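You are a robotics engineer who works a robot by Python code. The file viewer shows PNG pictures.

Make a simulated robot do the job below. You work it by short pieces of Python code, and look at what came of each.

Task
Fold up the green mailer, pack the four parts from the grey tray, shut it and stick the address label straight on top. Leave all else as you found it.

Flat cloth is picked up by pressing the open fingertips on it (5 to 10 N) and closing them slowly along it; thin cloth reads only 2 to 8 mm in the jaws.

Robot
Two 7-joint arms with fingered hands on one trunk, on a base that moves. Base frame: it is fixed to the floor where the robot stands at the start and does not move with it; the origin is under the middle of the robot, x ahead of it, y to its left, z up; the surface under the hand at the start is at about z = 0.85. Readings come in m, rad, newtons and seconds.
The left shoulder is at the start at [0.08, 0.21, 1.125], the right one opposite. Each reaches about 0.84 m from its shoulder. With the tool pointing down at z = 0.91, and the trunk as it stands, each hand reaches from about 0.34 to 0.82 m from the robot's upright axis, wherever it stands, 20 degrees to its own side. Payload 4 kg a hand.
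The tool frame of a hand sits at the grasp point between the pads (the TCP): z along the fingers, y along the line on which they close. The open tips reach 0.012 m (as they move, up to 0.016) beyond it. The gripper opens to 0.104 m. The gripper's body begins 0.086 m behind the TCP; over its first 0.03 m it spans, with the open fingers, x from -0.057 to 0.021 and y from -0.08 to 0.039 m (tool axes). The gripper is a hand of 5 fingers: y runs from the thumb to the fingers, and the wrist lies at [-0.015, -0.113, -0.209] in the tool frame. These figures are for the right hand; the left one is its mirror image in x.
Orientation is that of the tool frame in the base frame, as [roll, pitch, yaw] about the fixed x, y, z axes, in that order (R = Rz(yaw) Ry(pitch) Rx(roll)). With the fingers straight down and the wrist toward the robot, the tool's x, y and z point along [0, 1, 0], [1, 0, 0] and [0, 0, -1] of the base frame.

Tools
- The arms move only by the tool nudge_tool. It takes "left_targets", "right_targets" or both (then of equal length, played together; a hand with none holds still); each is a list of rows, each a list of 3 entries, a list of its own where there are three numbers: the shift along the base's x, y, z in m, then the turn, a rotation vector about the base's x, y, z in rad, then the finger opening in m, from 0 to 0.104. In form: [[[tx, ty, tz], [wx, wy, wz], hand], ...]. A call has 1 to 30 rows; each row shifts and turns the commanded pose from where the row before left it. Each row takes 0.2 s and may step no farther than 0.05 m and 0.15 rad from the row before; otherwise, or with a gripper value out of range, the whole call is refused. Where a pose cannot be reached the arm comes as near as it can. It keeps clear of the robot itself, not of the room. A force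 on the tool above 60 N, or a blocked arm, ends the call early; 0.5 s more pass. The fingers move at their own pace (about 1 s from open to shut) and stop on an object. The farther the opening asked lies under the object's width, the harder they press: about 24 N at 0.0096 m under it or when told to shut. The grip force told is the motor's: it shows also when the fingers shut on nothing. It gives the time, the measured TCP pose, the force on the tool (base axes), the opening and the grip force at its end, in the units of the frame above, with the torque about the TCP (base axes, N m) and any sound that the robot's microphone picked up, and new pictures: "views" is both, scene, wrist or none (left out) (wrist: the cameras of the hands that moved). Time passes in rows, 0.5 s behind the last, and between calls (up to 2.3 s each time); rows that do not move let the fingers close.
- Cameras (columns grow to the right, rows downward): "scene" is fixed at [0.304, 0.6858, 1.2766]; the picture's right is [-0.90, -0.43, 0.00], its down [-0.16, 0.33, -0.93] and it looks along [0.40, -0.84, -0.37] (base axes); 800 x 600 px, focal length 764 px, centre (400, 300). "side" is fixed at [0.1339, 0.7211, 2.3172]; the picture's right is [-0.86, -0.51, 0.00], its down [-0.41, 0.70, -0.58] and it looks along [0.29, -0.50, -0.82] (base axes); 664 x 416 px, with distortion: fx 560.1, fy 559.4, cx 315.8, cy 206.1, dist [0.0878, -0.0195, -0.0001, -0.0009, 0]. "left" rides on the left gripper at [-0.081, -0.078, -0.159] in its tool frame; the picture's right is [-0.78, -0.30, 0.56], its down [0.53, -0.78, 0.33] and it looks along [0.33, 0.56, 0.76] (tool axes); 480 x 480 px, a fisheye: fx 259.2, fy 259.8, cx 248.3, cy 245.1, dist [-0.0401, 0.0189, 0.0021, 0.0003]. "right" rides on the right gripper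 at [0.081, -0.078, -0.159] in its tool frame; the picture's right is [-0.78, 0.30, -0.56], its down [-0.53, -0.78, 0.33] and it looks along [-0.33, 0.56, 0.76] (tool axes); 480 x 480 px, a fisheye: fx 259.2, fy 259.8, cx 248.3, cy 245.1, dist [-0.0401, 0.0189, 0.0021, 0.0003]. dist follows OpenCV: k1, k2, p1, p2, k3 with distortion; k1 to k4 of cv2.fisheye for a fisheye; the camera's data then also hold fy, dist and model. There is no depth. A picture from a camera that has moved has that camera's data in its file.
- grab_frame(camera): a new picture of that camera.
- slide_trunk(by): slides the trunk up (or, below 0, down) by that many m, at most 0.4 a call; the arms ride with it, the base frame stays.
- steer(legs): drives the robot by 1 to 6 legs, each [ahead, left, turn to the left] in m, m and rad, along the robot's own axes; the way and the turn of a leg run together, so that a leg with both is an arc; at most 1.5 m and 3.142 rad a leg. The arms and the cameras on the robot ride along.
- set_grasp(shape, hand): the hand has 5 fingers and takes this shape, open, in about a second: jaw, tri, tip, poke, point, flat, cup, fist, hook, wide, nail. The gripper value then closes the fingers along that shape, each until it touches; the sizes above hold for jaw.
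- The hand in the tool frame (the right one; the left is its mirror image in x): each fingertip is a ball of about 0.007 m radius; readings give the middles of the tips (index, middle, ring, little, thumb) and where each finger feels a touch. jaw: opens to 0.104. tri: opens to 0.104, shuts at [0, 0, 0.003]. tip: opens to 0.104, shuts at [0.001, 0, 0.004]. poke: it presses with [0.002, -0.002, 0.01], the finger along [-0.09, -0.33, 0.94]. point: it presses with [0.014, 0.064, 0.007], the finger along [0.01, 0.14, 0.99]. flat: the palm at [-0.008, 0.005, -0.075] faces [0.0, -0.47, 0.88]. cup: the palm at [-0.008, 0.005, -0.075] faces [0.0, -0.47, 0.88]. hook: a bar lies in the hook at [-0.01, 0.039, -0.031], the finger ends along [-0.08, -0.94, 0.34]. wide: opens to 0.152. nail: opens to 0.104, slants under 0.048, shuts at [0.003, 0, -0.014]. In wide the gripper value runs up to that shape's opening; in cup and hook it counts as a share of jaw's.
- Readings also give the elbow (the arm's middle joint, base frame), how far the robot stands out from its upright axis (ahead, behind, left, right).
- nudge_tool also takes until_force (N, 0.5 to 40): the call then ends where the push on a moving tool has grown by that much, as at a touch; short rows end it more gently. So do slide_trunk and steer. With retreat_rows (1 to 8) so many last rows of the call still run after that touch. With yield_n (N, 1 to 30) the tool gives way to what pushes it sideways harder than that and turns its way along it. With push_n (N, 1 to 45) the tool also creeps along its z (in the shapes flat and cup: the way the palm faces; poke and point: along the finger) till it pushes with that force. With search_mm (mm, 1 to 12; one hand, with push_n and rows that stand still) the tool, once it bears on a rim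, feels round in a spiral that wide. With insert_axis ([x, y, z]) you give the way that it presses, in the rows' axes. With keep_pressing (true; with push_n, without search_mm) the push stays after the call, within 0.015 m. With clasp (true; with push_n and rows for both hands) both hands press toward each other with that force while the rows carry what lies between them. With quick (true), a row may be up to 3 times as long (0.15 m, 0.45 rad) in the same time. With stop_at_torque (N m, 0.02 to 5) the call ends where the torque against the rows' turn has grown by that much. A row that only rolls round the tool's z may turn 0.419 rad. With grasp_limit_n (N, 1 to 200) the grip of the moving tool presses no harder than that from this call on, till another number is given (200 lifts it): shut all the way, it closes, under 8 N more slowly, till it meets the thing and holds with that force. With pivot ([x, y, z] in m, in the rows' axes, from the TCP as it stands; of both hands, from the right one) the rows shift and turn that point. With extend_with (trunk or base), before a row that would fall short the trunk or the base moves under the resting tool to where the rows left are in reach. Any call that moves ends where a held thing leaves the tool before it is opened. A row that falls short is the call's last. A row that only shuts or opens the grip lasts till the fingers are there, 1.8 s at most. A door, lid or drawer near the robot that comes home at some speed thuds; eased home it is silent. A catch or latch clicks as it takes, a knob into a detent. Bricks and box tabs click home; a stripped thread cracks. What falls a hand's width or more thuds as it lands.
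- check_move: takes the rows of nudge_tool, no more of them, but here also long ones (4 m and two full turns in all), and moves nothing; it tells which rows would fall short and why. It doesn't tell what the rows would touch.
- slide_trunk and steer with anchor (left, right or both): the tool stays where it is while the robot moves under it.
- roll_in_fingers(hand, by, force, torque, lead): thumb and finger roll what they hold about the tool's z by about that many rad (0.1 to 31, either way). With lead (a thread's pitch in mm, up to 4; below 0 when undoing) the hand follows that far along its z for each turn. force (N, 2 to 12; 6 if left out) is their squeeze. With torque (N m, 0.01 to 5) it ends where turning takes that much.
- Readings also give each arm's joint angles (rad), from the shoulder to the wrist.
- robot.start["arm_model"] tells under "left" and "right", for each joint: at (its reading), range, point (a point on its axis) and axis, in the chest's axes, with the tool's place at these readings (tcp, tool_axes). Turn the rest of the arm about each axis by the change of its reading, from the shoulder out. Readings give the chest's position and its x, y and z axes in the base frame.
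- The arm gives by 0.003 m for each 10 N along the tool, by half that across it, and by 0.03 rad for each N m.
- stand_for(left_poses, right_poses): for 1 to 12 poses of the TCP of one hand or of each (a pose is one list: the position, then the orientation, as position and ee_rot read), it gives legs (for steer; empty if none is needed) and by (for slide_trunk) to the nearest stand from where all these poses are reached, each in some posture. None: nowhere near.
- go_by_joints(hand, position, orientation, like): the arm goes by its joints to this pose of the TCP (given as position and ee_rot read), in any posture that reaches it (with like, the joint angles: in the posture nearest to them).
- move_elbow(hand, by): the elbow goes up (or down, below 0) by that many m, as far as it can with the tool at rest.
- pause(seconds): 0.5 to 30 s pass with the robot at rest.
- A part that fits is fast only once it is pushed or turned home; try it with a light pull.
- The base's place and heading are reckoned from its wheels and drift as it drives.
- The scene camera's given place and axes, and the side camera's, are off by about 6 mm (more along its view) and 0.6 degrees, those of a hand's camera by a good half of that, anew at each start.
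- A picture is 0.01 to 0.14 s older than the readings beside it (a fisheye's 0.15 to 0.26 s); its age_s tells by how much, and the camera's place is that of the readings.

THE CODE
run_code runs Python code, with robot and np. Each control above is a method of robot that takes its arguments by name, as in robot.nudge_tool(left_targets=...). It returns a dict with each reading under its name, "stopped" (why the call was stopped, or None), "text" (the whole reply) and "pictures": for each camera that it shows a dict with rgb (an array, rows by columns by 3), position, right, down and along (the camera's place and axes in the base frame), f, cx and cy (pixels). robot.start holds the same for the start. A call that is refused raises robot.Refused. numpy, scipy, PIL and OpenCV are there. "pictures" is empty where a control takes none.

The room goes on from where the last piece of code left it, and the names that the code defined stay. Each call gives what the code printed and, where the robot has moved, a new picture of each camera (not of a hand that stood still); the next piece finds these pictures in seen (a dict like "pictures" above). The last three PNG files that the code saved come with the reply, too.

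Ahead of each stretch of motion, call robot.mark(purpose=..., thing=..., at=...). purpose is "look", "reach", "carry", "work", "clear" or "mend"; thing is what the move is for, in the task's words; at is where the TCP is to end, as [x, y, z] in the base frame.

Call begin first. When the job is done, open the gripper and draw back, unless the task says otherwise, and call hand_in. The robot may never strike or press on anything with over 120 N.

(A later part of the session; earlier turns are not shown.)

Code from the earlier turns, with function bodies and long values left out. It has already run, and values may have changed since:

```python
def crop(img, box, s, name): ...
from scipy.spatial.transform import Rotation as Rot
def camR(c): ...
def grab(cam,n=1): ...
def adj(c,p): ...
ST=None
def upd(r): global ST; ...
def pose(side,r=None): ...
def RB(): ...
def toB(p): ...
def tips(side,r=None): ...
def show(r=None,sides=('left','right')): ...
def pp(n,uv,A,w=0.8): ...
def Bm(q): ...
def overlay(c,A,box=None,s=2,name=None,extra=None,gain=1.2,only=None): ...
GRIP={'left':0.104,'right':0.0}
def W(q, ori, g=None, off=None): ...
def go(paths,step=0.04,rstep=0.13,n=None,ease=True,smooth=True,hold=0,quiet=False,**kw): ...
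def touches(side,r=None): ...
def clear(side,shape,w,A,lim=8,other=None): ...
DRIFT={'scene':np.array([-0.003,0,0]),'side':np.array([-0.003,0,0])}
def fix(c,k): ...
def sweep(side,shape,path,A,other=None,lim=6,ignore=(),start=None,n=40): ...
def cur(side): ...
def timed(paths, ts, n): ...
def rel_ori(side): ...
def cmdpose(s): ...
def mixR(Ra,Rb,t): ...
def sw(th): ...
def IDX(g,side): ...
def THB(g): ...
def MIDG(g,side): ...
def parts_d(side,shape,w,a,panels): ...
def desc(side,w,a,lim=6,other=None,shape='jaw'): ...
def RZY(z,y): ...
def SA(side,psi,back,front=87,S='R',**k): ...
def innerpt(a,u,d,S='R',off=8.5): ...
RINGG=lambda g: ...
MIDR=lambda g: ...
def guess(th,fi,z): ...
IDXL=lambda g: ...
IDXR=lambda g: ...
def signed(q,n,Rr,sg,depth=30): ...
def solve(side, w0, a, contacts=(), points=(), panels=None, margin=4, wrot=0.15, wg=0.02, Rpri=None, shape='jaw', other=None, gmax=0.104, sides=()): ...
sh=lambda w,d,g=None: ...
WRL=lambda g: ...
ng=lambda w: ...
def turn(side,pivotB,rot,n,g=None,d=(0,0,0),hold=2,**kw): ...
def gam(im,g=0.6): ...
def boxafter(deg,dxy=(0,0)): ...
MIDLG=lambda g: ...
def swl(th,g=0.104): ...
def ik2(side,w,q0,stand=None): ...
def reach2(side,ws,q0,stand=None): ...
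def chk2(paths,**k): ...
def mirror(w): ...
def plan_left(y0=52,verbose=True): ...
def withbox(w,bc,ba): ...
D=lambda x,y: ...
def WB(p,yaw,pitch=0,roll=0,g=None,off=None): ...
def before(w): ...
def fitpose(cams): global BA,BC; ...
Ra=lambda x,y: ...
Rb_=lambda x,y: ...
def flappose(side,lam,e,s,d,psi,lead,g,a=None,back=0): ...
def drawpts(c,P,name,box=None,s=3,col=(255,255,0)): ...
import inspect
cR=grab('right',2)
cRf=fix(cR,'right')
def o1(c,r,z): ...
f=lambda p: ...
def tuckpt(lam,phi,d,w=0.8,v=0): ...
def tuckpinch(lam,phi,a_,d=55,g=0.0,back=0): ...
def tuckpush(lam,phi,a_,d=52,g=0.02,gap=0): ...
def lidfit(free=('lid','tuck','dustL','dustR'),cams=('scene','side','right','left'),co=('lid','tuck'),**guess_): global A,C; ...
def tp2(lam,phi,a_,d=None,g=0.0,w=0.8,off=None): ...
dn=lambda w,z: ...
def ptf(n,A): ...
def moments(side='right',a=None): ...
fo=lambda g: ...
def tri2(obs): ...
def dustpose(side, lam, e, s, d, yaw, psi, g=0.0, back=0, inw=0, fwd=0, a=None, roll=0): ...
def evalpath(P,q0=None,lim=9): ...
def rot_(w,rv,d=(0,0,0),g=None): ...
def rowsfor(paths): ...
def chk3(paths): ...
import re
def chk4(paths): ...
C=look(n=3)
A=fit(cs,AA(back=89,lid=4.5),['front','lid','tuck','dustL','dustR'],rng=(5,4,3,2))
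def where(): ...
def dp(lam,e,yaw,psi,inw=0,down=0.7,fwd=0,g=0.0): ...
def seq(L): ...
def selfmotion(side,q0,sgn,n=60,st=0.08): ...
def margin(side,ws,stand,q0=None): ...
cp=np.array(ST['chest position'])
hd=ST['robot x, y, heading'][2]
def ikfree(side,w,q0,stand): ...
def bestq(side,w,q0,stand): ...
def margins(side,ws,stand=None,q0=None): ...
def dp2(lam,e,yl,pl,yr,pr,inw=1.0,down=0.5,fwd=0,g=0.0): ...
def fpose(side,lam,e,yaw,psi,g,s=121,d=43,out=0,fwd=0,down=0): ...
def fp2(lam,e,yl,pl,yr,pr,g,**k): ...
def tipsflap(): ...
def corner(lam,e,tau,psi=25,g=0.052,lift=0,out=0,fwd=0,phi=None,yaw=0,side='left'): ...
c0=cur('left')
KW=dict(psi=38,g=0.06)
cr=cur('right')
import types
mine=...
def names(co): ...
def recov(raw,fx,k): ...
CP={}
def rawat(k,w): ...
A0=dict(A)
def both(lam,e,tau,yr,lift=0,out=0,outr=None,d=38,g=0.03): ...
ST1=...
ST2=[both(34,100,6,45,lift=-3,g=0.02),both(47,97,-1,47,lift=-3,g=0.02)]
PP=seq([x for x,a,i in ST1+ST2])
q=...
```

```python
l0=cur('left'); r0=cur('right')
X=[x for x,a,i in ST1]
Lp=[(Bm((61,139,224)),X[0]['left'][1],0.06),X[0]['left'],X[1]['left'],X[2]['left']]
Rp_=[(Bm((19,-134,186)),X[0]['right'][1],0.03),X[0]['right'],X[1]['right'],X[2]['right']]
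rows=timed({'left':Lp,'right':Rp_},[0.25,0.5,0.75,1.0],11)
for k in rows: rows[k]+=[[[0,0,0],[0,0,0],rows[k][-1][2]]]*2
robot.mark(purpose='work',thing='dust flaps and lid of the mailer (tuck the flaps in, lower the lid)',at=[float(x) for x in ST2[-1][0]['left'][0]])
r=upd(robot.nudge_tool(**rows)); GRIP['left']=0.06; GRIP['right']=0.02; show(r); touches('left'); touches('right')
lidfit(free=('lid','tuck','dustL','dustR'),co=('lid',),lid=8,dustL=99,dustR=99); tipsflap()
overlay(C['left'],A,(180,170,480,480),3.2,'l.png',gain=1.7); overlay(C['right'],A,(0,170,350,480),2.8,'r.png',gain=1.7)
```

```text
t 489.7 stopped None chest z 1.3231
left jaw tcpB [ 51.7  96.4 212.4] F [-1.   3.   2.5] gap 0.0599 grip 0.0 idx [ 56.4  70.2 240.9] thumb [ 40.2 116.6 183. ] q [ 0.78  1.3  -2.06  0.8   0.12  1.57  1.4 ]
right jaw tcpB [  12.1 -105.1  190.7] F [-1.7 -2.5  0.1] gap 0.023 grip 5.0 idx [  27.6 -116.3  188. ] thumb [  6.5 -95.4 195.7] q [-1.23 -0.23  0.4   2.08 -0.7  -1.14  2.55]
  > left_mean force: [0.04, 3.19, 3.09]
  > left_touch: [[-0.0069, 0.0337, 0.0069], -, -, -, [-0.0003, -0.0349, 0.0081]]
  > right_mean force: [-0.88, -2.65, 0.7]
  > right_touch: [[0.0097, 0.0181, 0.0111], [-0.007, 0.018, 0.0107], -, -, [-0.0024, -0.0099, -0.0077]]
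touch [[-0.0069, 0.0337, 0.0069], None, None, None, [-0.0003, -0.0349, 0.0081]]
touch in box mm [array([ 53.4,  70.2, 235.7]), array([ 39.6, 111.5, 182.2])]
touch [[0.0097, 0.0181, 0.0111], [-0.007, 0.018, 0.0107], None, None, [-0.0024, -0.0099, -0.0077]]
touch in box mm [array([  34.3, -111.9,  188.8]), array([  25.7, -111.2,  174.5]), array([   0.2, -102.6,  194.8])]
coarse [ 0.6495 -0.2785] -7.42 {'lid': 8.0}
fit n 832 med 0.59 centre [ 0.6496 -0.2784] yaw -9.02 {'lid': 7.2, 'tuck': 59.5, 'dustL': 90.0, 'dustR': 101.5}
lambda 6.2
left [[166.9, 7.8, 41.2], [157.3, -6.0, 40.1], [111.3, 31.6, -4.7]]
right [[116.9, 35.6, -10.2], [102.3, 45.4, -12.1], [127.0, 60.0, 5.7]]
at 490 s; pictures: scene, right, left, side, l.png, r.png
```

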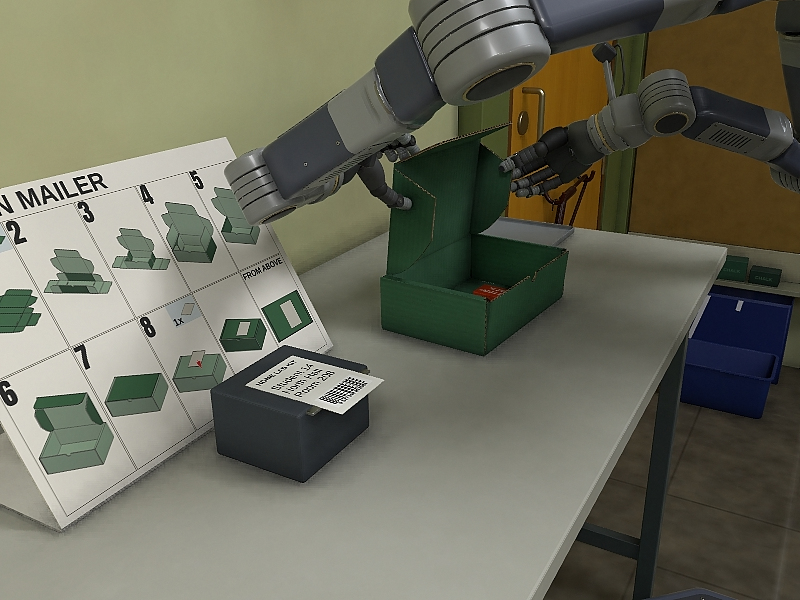

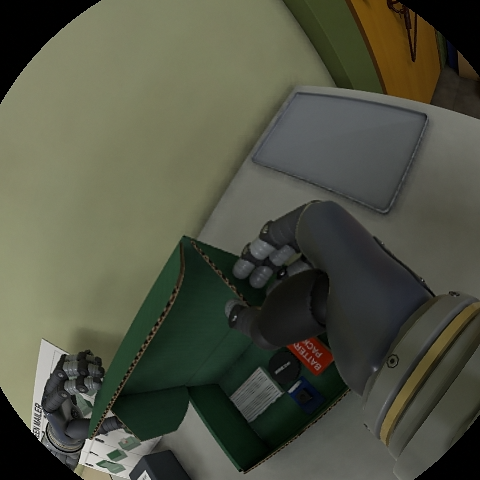

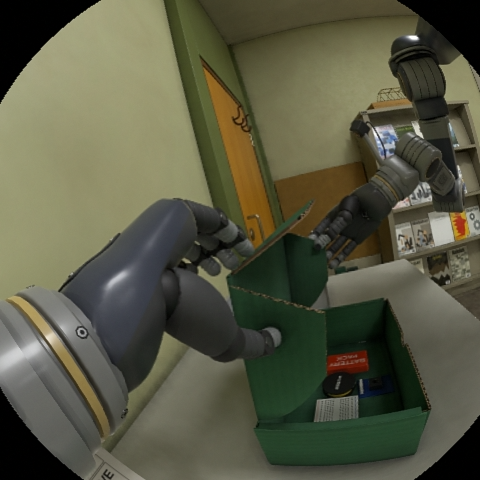

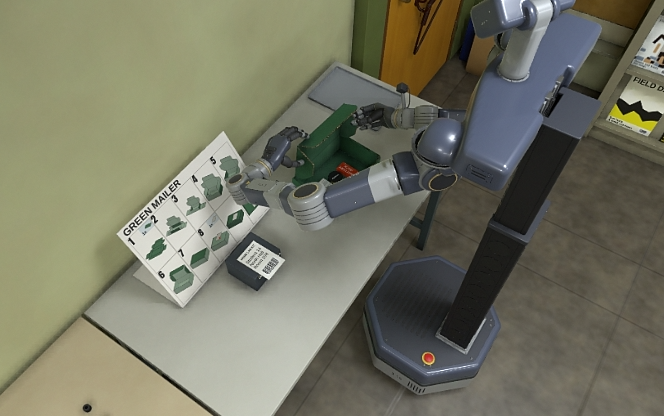

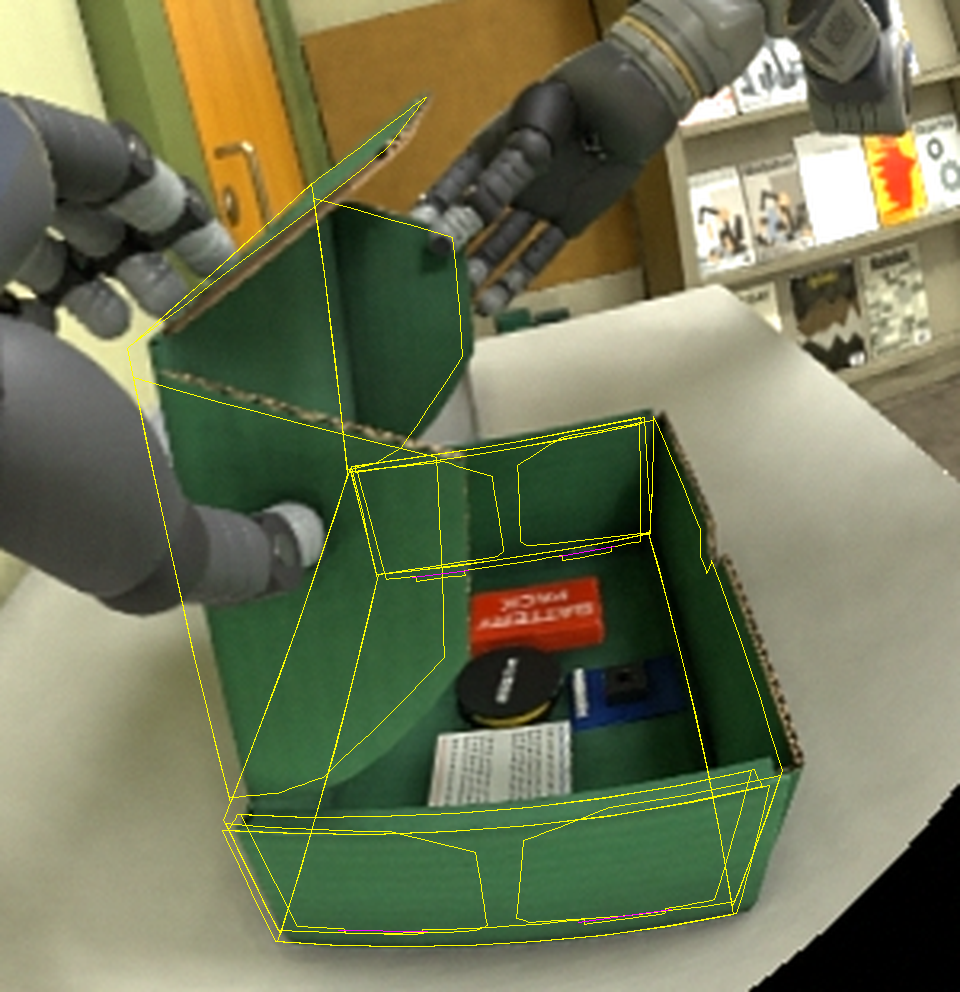

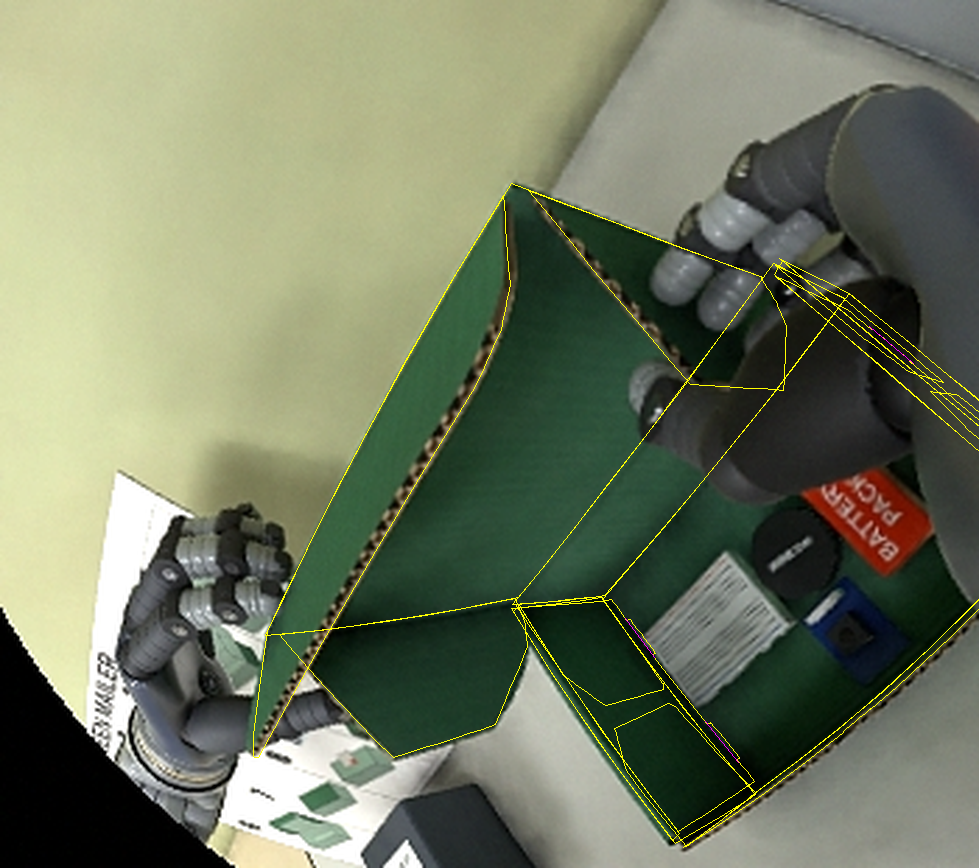

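```python
A0=dict(A); A0['tuck']=60
S2=[both(14,100,17,42,lift=-3,g=0.026,out=-4.5,outr=-2.5,d=36),both(23,100,13,43,lift=-3.5,g=0.024,out=-4.5,outr=-2.5,d=36)]
PP=seq([x for x,a,i in S2])
r=go(PP,n=7,hold=2); touches('left'); touches('right')
lidfit(free=('lid','tuck','dustL','dustR'),co=('lid',),lid=23,dustL=99,dustR=101); tipsflap()
overlay(C['scene'],A,(350,130,600,370),3.8,'s.png',gain=1.6); overlay(C['right'],A,(0,170,350,480),2.8,'r.png',gain=1.7); overlay(C['side'],A,(270,90,400,230),7,'d.png',gain=1.4)
```

```text
t 492.0 stopped None chest z 1.3212
left jaw tcpB [ 15.6  90.6 199.7] F [0.2 3.8 3.4] gap 0.0608 grip 0.1 idx [ 15.8  64.3 228.6] thumb [  9.6 110.8 168.2] q [ 0.89  1.29 -2.07  0.96  0.05  1.53  1.22]
right jaw tcpB [-19.2 -99.6 172.1] F [ 0.8 -2.7  0.8] gap 0.0225 grip 0.0 idx [  -2.2 -111.8  168.6] thumb [-29.3 -83.7 178.8] q [-1.3  -0.32  0.32  2.08 -0.79 -1.18  2.75]
  > left_mean force: [1.01, 3.36, 3.62]
  > left_touch: [[-0.005, 0.0335, 0.0072], -, -, -, [0.0019, -0.0347, 0.0071]]
  > right_mean force: [-1.31, -2.51, 0.51]
  > right_touch: [[0.0102, 0.0215, 0.0115], -, -, -, -]
touch [[-0.005, 0.0335, 0.0072], None, None, None, [0.0019, -0.0347, 0.0071]]
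touch in box mm [array([ 15.4,  64.3, 222.2]), array([ 10.7, 106.4, 168.3])]
touch [[0.0102, 0.0215, 0.0115], None, None, None, None]
touch in box mm [array([   5.8, -107.7,  169. ])]
coarse [ 0.6496 -0.2784] -9.02 {'lid': 23.0}
fit n 967 med 0.73 centre [ 0.6489 -0.2807] yaw -8.81 {'lid': 23.2, 'tuck': 56.9, 'dustL': 102.7, 'dustR': 110.7}
lambda 22.2
left [[165.6, 11.4, 44.7], [154.3, -0.9, 47.0], [112.1, 28.8, -6.9]]
right [[117.2, 39.6, -11.4], [107.0, 52.9, -13.6], [136.8, 69.4, 7.5]]
at 492 s; pictures: scene, right, left, side, s.png, r.png, d.png
```

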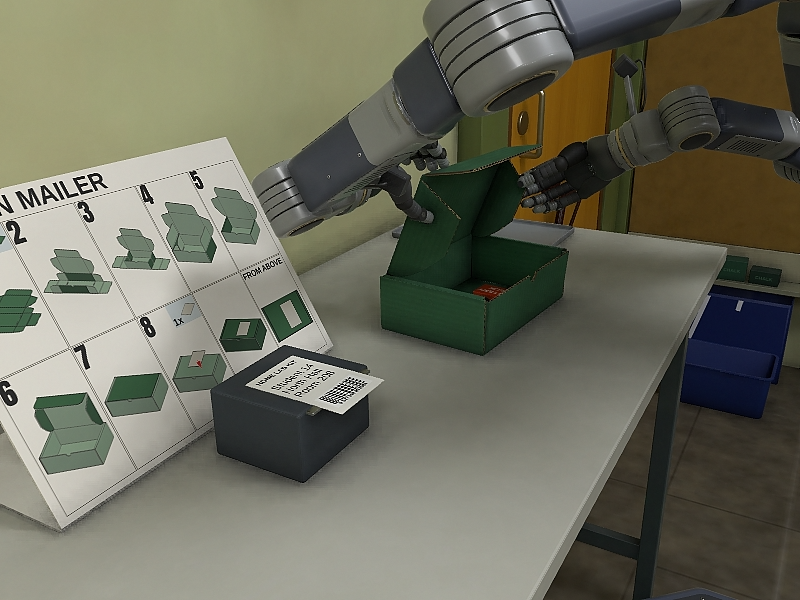

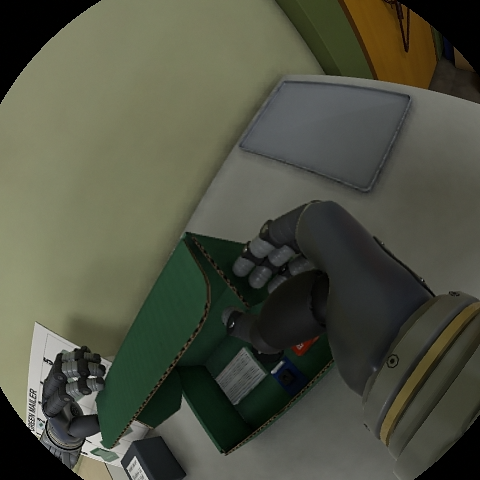

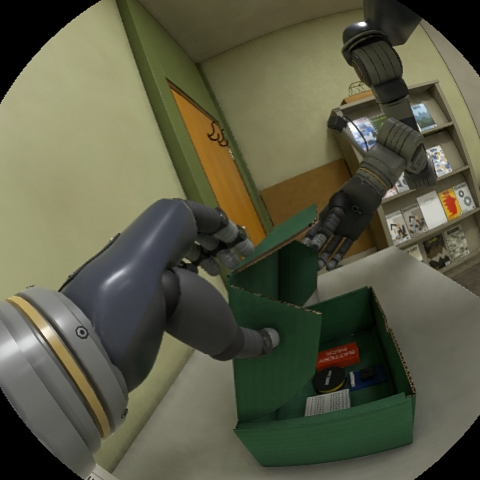

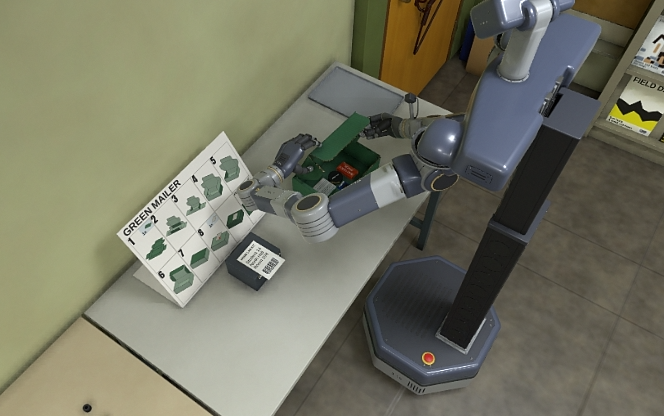

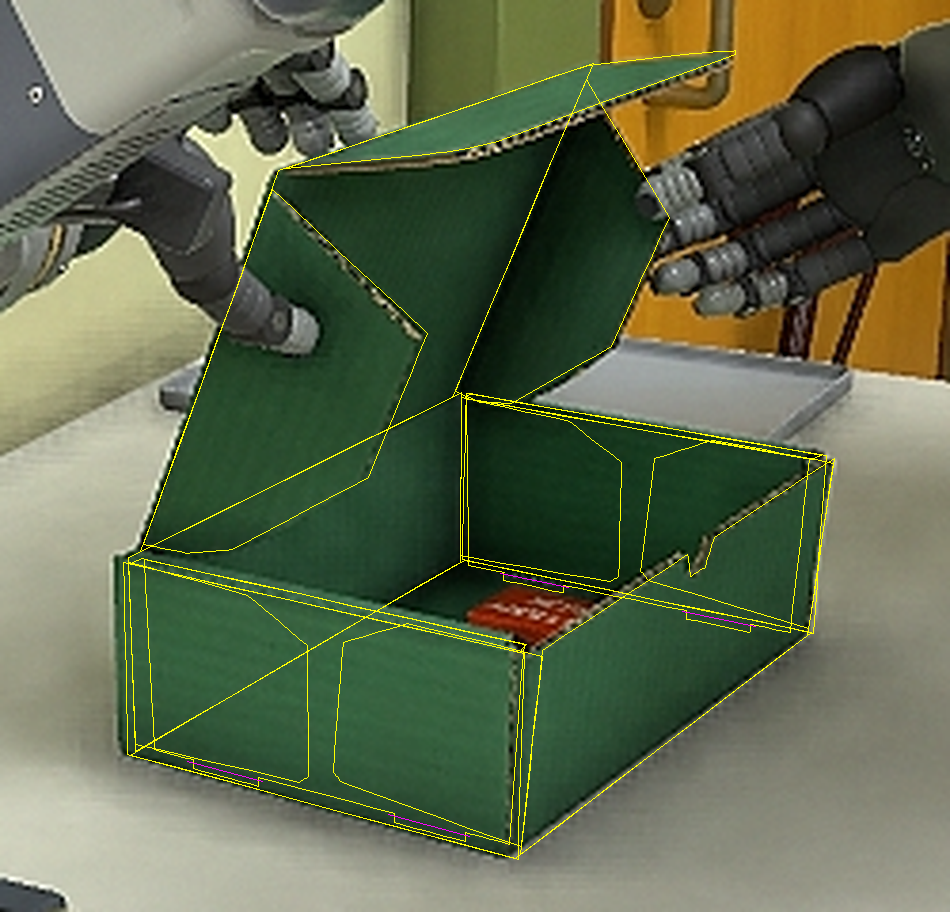

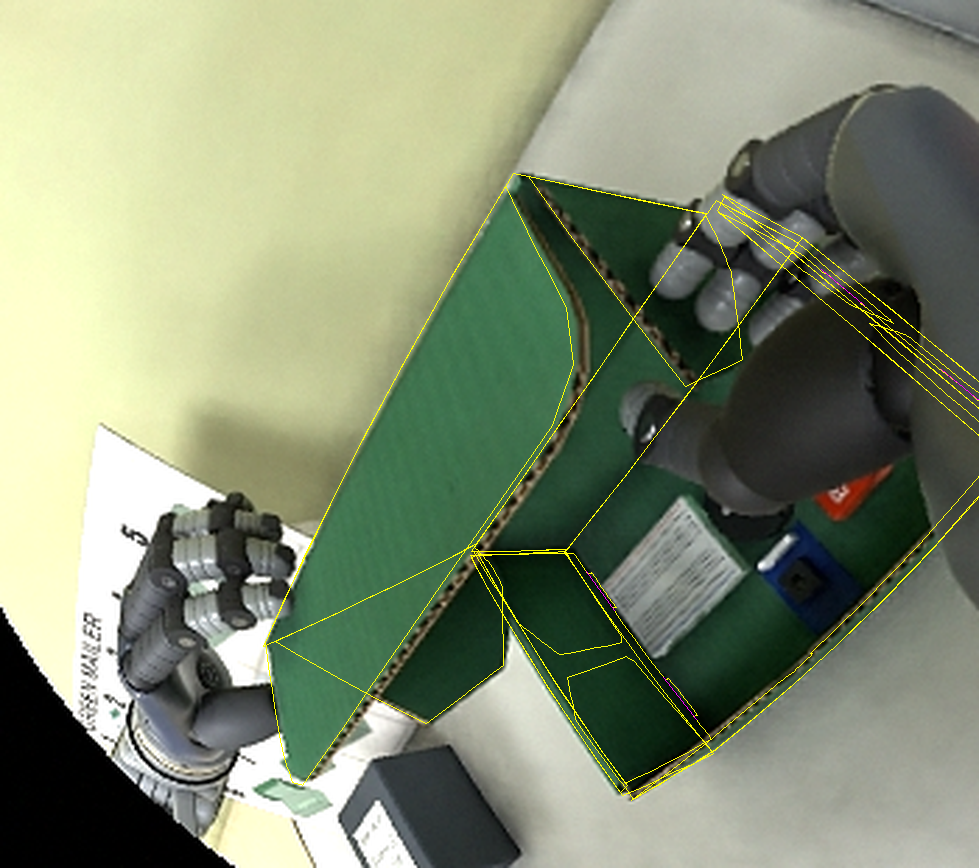

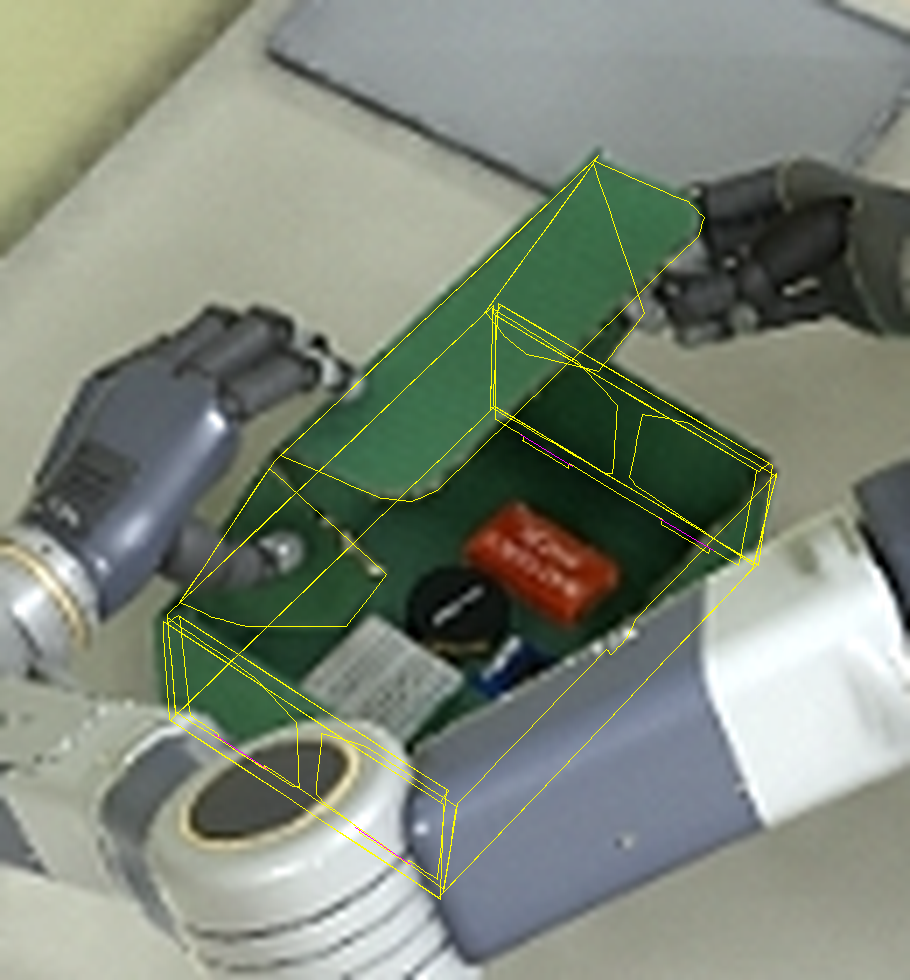

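```python
A0=dict(A); A0['tuck']=61
S3=[both(35,100,6,45,lift=-3.5,g=0.021,out=-2.5,outr=-3.5,d=38),both(47,98,-1,47,lift=-3.5,g=0.018,out=-2.5,outr=-3,d=37)]
for x,a,info in S3: print(np.round(toB(x['left'][0])*1e3),info,'|',np.round(toB(x['right'][0])*1e3),clear('right','jaw',x['right'],a,8))
PP=seq([x for x,a,i in S3]); res=chk4(PP); print(res)
if 'every' in res[0]:
    r=go(PP,n=8,hold=2,until_force=7); touches('left'); touches('right')
    lidfit(free=('lid','tuck','dustL','dustR'),co=('lid',),lid=47,dustL=99,dustR=103); tipsflap()
    overlay(C['scene'],A,(350,130,600,370),3.8,'s.png',gain=1.6); overlay(C['right'],A,(0,170,350,480),2.8,'r.png',gain=1.7); crop(np.clip(C['left']['rgb']*1.7,0,255).astype(np.uint8),(180,170,480,480),3.2,'l.png')
```

```text
[-13.  91. 180.] (115, 36, 65) | [ -36. -100.  153.] dustR:idx1 -4; dustR:mid1 -2; dustR:ring1 4; tuck:th0 4; tuck:th1 7;
[-35.  92. 158.] (118, 40, 66) | [ -47. -104.  131.] dustR:idx1 -3; dustR:mid1 -2; tuck:th1 0; tuck:th0 1; dustR:ring1 4; sideR:lit1 8;
['every row is in reach']
t 495.6 stopped None chest z 1.3205
left jaw tcpB [-36.7  92.2 158.9] F [-0.8  1.8  3.3] gap 0.0593 grip 0.1 idx [-43.1  65.7 185.9] thumb [-36.4 113.1 127.2] q [ 1.07  1.21 -2.13  1.13 -0.06  1.46  0.9 ]
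right jaw tcpB [ -45.8 -104.3  131.4] F [ 0.4 -2.5 -1.7] gap 0.0185 grip 0.1 idx [ -29.7 -112.9  128.6] thumb [-54.7 -91.2 137. ] q [-1.3  -0.49  0.22  2.02 -0.89 -1.03  3.  ]
  > left_mean force: [-0.33, 1.52, 4.01]
  > left_touch: [[-0.0052, 0.0331, 0.0075], -, -, -, [0.001, -0.033, 0.0079]]
  > right_mean force: [-0.23, -2.5, -0.93]
  > right_touch: [[0.0096, 0.0166, 0.0115], -, -, -, [0.0075, -0.0376, -0.0376]]
touch [[-0.0052, 0.0331, 0.0075], None, None, None, [0.001, -0.033, 0.0079]]
touch in box mm [array([-42.2,  66. , 180.4]), array([-35.2, 106.1, 128. ])]
touch [[0.0096, 0.0166, 0.0115], None, None, None, [0.0075, -0.0376, -0.0376]]
touch in box mm [array([ -23.7, -107.3,  129.7]), array([ -88.2, -107.5,  164.2])]
coarse [ 0.6489 -0.2807] -8.81 {'lid': 47.0}
fit n 954 med 0.86 centre [ 0.6501 -0.2814] yaw -7.61 {'lid': 48.8, 'tuck': 53.7, 'dustL': 85.3, 'dustR': 103.1}
lambda 47.8
left [[165.3, -2.4, 45.7], [152.5, -13.1, 44.1], [120.1, 39.7, 1.7]]
right [[119.6, 36.3, -7.4], [116.8, 53.0, -9.8], [143.4, 51.3, 11.9]]
at 496 s; pictures: scene, right, left, side, s.png, r.png, l.png
```

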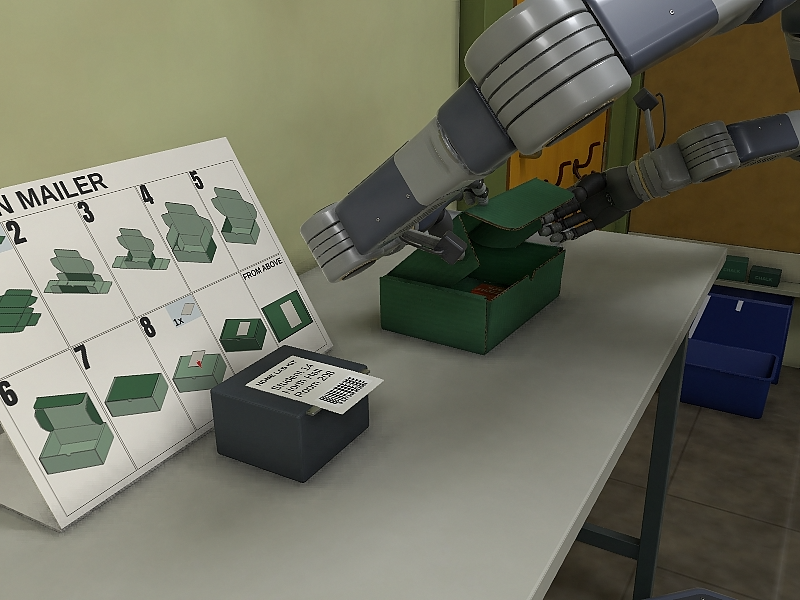

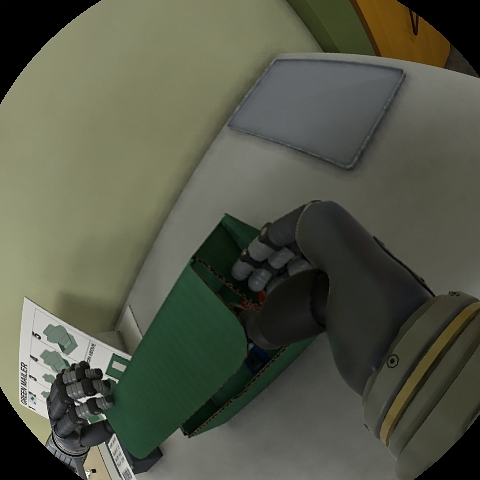

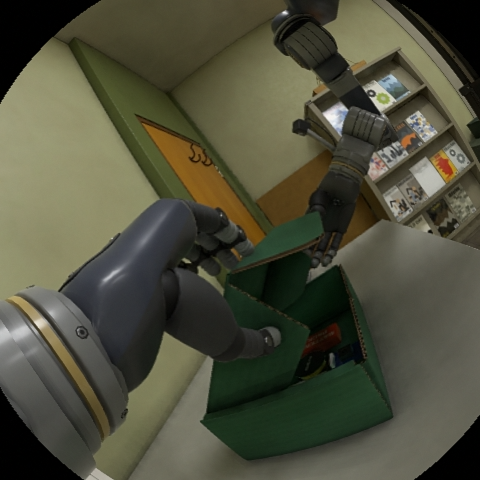

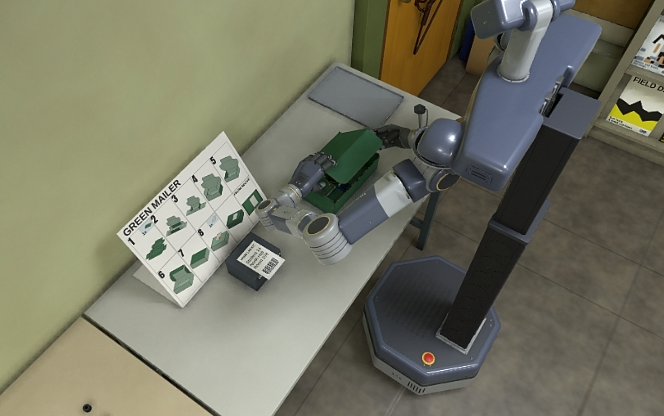

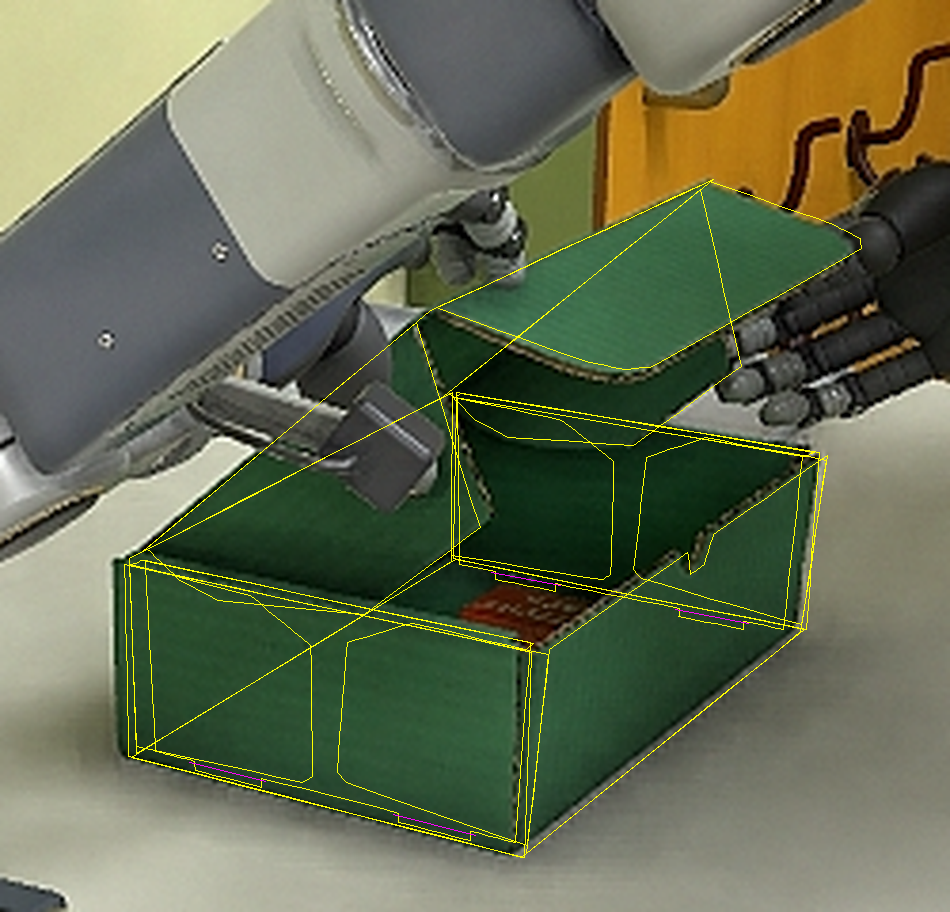

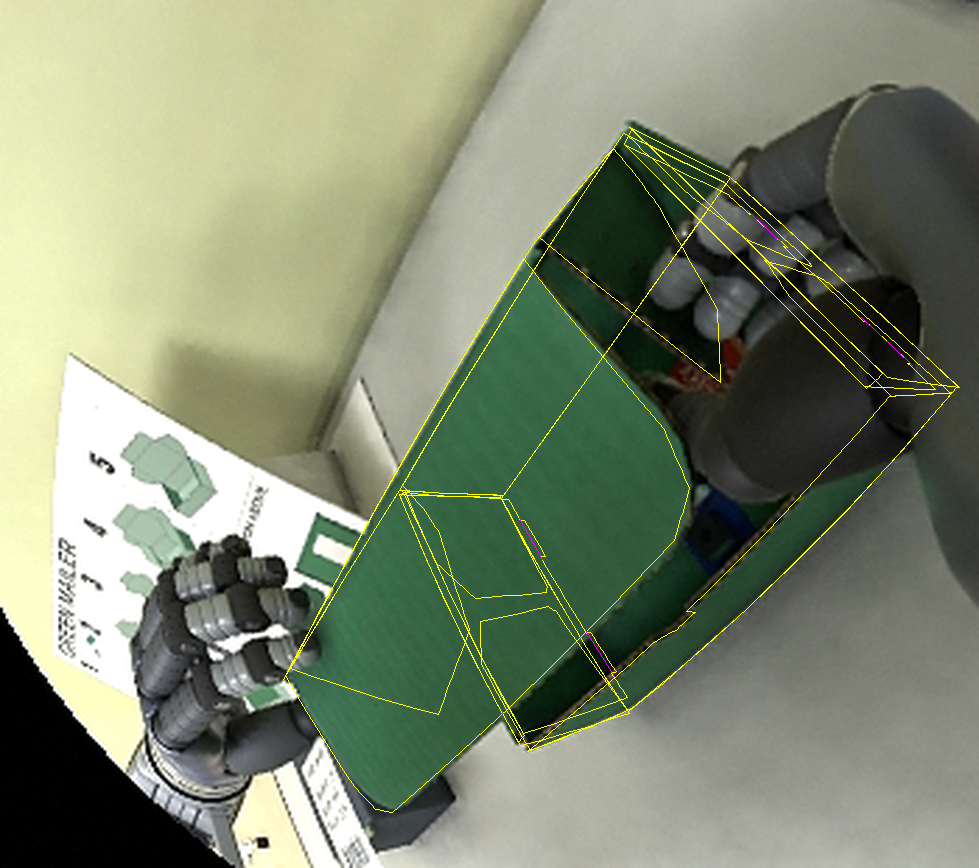

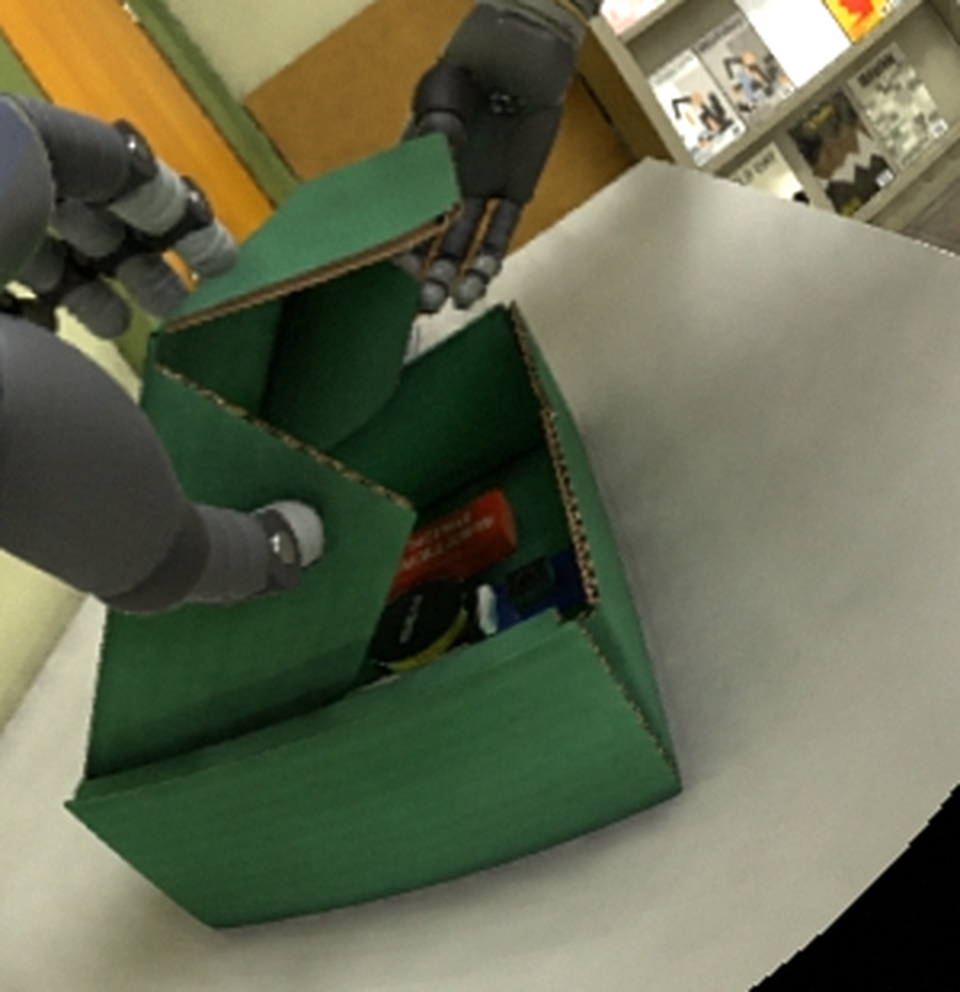

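```python
A.update(dustL=98,dustR=103); A0=dict(A); A0['tuck']=60
def lidA(lam,phi=60,e=89): a=dict(A0); a.update(lid=lam-(a['back']-90),tuck=phi,dustL=e,dustR=e); return a
# left: keep the index where it is on the lid, follow the lid and pitch the thumb away
l0=cur('left'); Tl=toB(tips('left'))*1e3; offI=l0[1].T@(tips('left')[0]-l0[0]); lamN=A['lid']+A['back']-90; Hg=pp('lid',[(154,0)],A)[0]
def leftfollow(lam,dpsi,dtau,press=1.5):
    Rl=Rot.from_rotvec([0,-np.radians(lam-lamN),0]).as_matrix(); q=Hg+Rl@(Tl[0]-Hg)+[0,0,-press]
    Rh=Rot.from_rotvec(RB()@np.radians([0,dtau,0])).as_matrix()@Rot.from_rotvec(RB()@np.radians([dpsi,0,0])).as_matrix()@l0[1]
    return (Bm(q)-Rh@offI,Rh,0.06)
LF=[leftfollow(48,9,0),leftfollow(50,12,0),leftfollow(56,12,-2),leftfollow(57,12,-2)]
for w,lam in zip(LF,(48,50,56,57)): print(np.round(toB(w[0])*1e3),np.round(w[1][:,2]@RB(),2),clear('left','jaw',w,lidA(lam),12))
VT=12
def thumbon(lam,phi,a_,d=42,g=0.042,gap=0,v=None):
    a=lidA(lam,phi); q=pp('tuck',[(309+d,VT if v is None else v)],a,-7.5-gap)[0]; return W(q,(0,90-a_,0),g,np.array([0,-g/2-0.0072,0.0032])),a
TT=[thumbon(57,60,64,gap=18),thumbon(57,62,62),thumbon(57,82,60),thumbon(57,105,57),thumbon(63,105,53),thumbon(69,100,50)]
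for (w,a),lam in zip(TT,(57,57,57,57,63,69)): print(np.round(toB(w[0])*1e3),clear('right','jaw',w,a,12,other=('left','jaw',leftfollow(lam,12,-2))))
r0=cur('right'); RHv=TT[0][0]
RT=[(r0[0]+RB()@np.array([-7,-36,1])*1e-3,mixR(r0[1],RHv[1],0.05),0.018),(Bm((-72,-158,175)),mixR(r0[1],RHv[1],0.33),0.025),(Bm((-88,-85,208)),mixR(r0[1],RHv[1],0.72),0.04),RHv]
print('rot',np.degrees(Rot.from_matrix(RHv[1]@r0[1].T).magnitude()))
sweep('right','jaw',RT[:3],lidA(48,58,92),lim=12); sweep('right','jaw',RT[2:],lidA(55,58),lim=15,start=RT[1],other=('left','jaw',LF[-1]))
rows=timed({'left':LF,'right':RT},[0.18,0.45,0.76,1.0],20); print([max(np.linalg.norm(r_[i]) for r_ in rows['right_targets']) for i in (0,1)])
print(robot.check_move(**rows)['text'].split('\n')[0])
print(chk4({'right':RT+[w for w,a in TT[1:]],'left':LF+[LF[-1]]*3+[leftfollow(63,12,-2),leftfollow(69,12,-2)]}))
```

```text
[-36.  97. 161.] [-0.   -0.69 -0.73] tuck:idx1 -1; lid:mid1 1; lid:idx1 1; tuck:mid1 1; dustL:th2 2;
[-40.  98. 159.] [-0.   -0.65 -0.76] tuck:idx1 -1; lid:mid1 0; tuck:mid1 1; lid:idx1 1; dustL:th2 4;
[-50.  98. 145.] [ 0.02 -0.65 -0.76] tuck:idx1 -1; lid:mid1 -1; tuck:mid1 -0; lid:idx1 1; dustL:th2 4;
[-51.  98. 143.] [ 0.02 -0.65 -0.76] tuck:idx1 -1; lid:mid1 -1; tuck:mid1 -0; lid:idx1 1; dustL:th2 4; lid:ring1 12;
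[-75.  12. 180.] 
[-67.  12. 163.] tuck:th2 0; tuck:mid1 7; tuck:idx1 7; lid:mid1 7; lid:idx1 7; tuck:ring1 10; lid:ring1 10; other:idx1/mid1 35;
[-61.  12. 151.] tuck:th2 0; lid:mid1 1; lid:idx1 1; lid:ring1 4; tuck:ring1 6; tuck:idx1 6; tuck:mid1 6; tuck:lit1 11; lid:lit1 11; other:idx1/mid1 35;
[-49.  12. 141.] lid:mid1 -0; lid:idx1 0; tuck:th2 0; lid:ring1 3; lid:lit1 9; tuck:lit1 10; other:idx1/ring1 37;
[-54.  12. 126.] lid:mid1 -1; lid:idx1 -1; tuck:th2 0; lid:ring1 2; lid:lit1 8; tuck:lit1 11; other:idx1/ring1 37;
[-61.  12. 112.] lid:mid1 -2; lid:idx1 -2; tuck:th2 0; lid:ring1 0; front:th2 7; lid:lit1 8; tuck:lit1 10; other:idx1/ring1 36;
rot 93.78390876202194
sweep right [('dustR:mid1', (-3.0, 0.03)), ('dustR:idx1', (-3.0, 0.03)), ('dustR:ring1', (1.0, 0.03)), ('tuck:th1', (1.0, 0.03)), ('tuck:th0', (4.0, 0.03)), ('dustR:th2', (5.0, 0.05)), ('sideR:lit1', (9.0, 0.03)), ('spineR:lit1', (9.0, 0.03))]
sweep right [('tuck:th2', (12.0, 1.0))]
[np.float64(0.025106876201888097), np.float64(0.11191564119600723)]
every row is in reach
['every row is in reach']
at 496 s; pictures: scene, side
```

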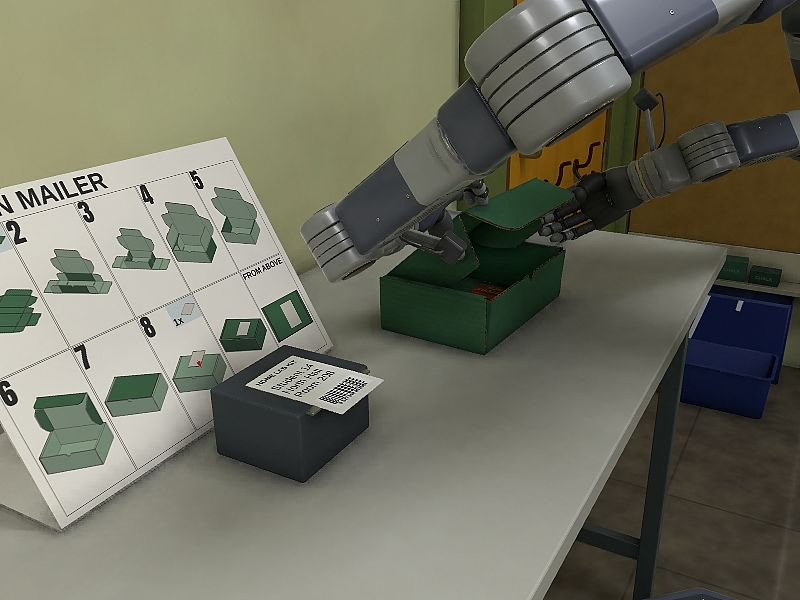

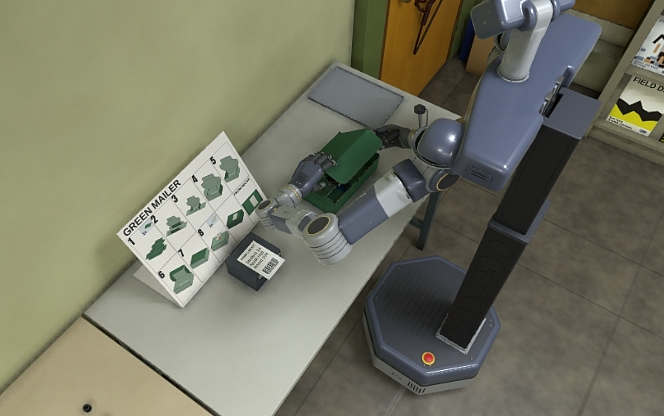

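```python
rows=timed({'left':LF,'right':RT},[0.18,0.45,0.76,1.0],18)
for k in rows: rows[k]+=[[[0,0,0],[0,0,0],rows[k][-1][2]]]*2
robot.mark(purpose='reach',thing='tuck flap of the mailer lid',at=[float(x) for x in TT[1][0][0]])
r=upd(robot.nudge_tool(**rows)); GRIP['left']=0.06; GRIP['right']=0.042; show(r); touches('left'); touches('right')
lidfit(free=('lid','tuck','front'),co=('lid','tuck'),lid=57,tuck=60,dustL=89,dustR=89)
overlay(C['scene'],A,(350,130,600,370),3.8,'s.png',gain=1.6); overlay(C['right'],A,(0,170,350,480),2.8,'r.png',gain=1.7); overlay(C['left'],A,(180,170,480,480),3.2,'l.png',gain=1.7)
```

```text
t 499.8 stopped None chest z 1.3223
left jaw tcpB [-52.4  97.8 142.5] F [-1.8  1.6  3.9] gap 0.0593 grip 0.1 idx [-60.2  66.4 163. ] thumb [-50.7 125.  116. ] q [ 1.12  1.32 -2.19  1.31 -0.16  1.24  0.91]
right jaw tcpB [-75.7  13.  181.8] F [-0.2 -0.2 -0.8] gap 0.0411 grip 0.1 idx [-48.9  20.  191.1] thumb [-100.2   12.3  166.4] q [-1.48  0.21  0.22  1.8  -1.08 -1.55  1.06]
  > left_mean force: [-0.65, -0.51, 2.34]
  > left_touch: [[-0.0038, 0.0342, 0.0085], -, -, -, -]
  > right_mean force: [0.19, 0.41, 0.25]
touch [[-0.0038, 0.0342, 0.0085], None, None, None, None]
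touch in box mm [array([-57.8,  66.3, 157.8])]
touch None
touch in box mm []
coarse [ 0.6501 -0.2814] -7.61 {'lid': 60.0, 'tuck': 54.0}
fit n 949 med 0.82 centre [ 0.6517 -0.2805] yaw -7.66 {'lid': 60.0, 'tuck': 49.0, 'front': 85.9}
lambda 59.0
at 500 s; pictures: scene, right, left, side, s.png, r.png, l.png
```

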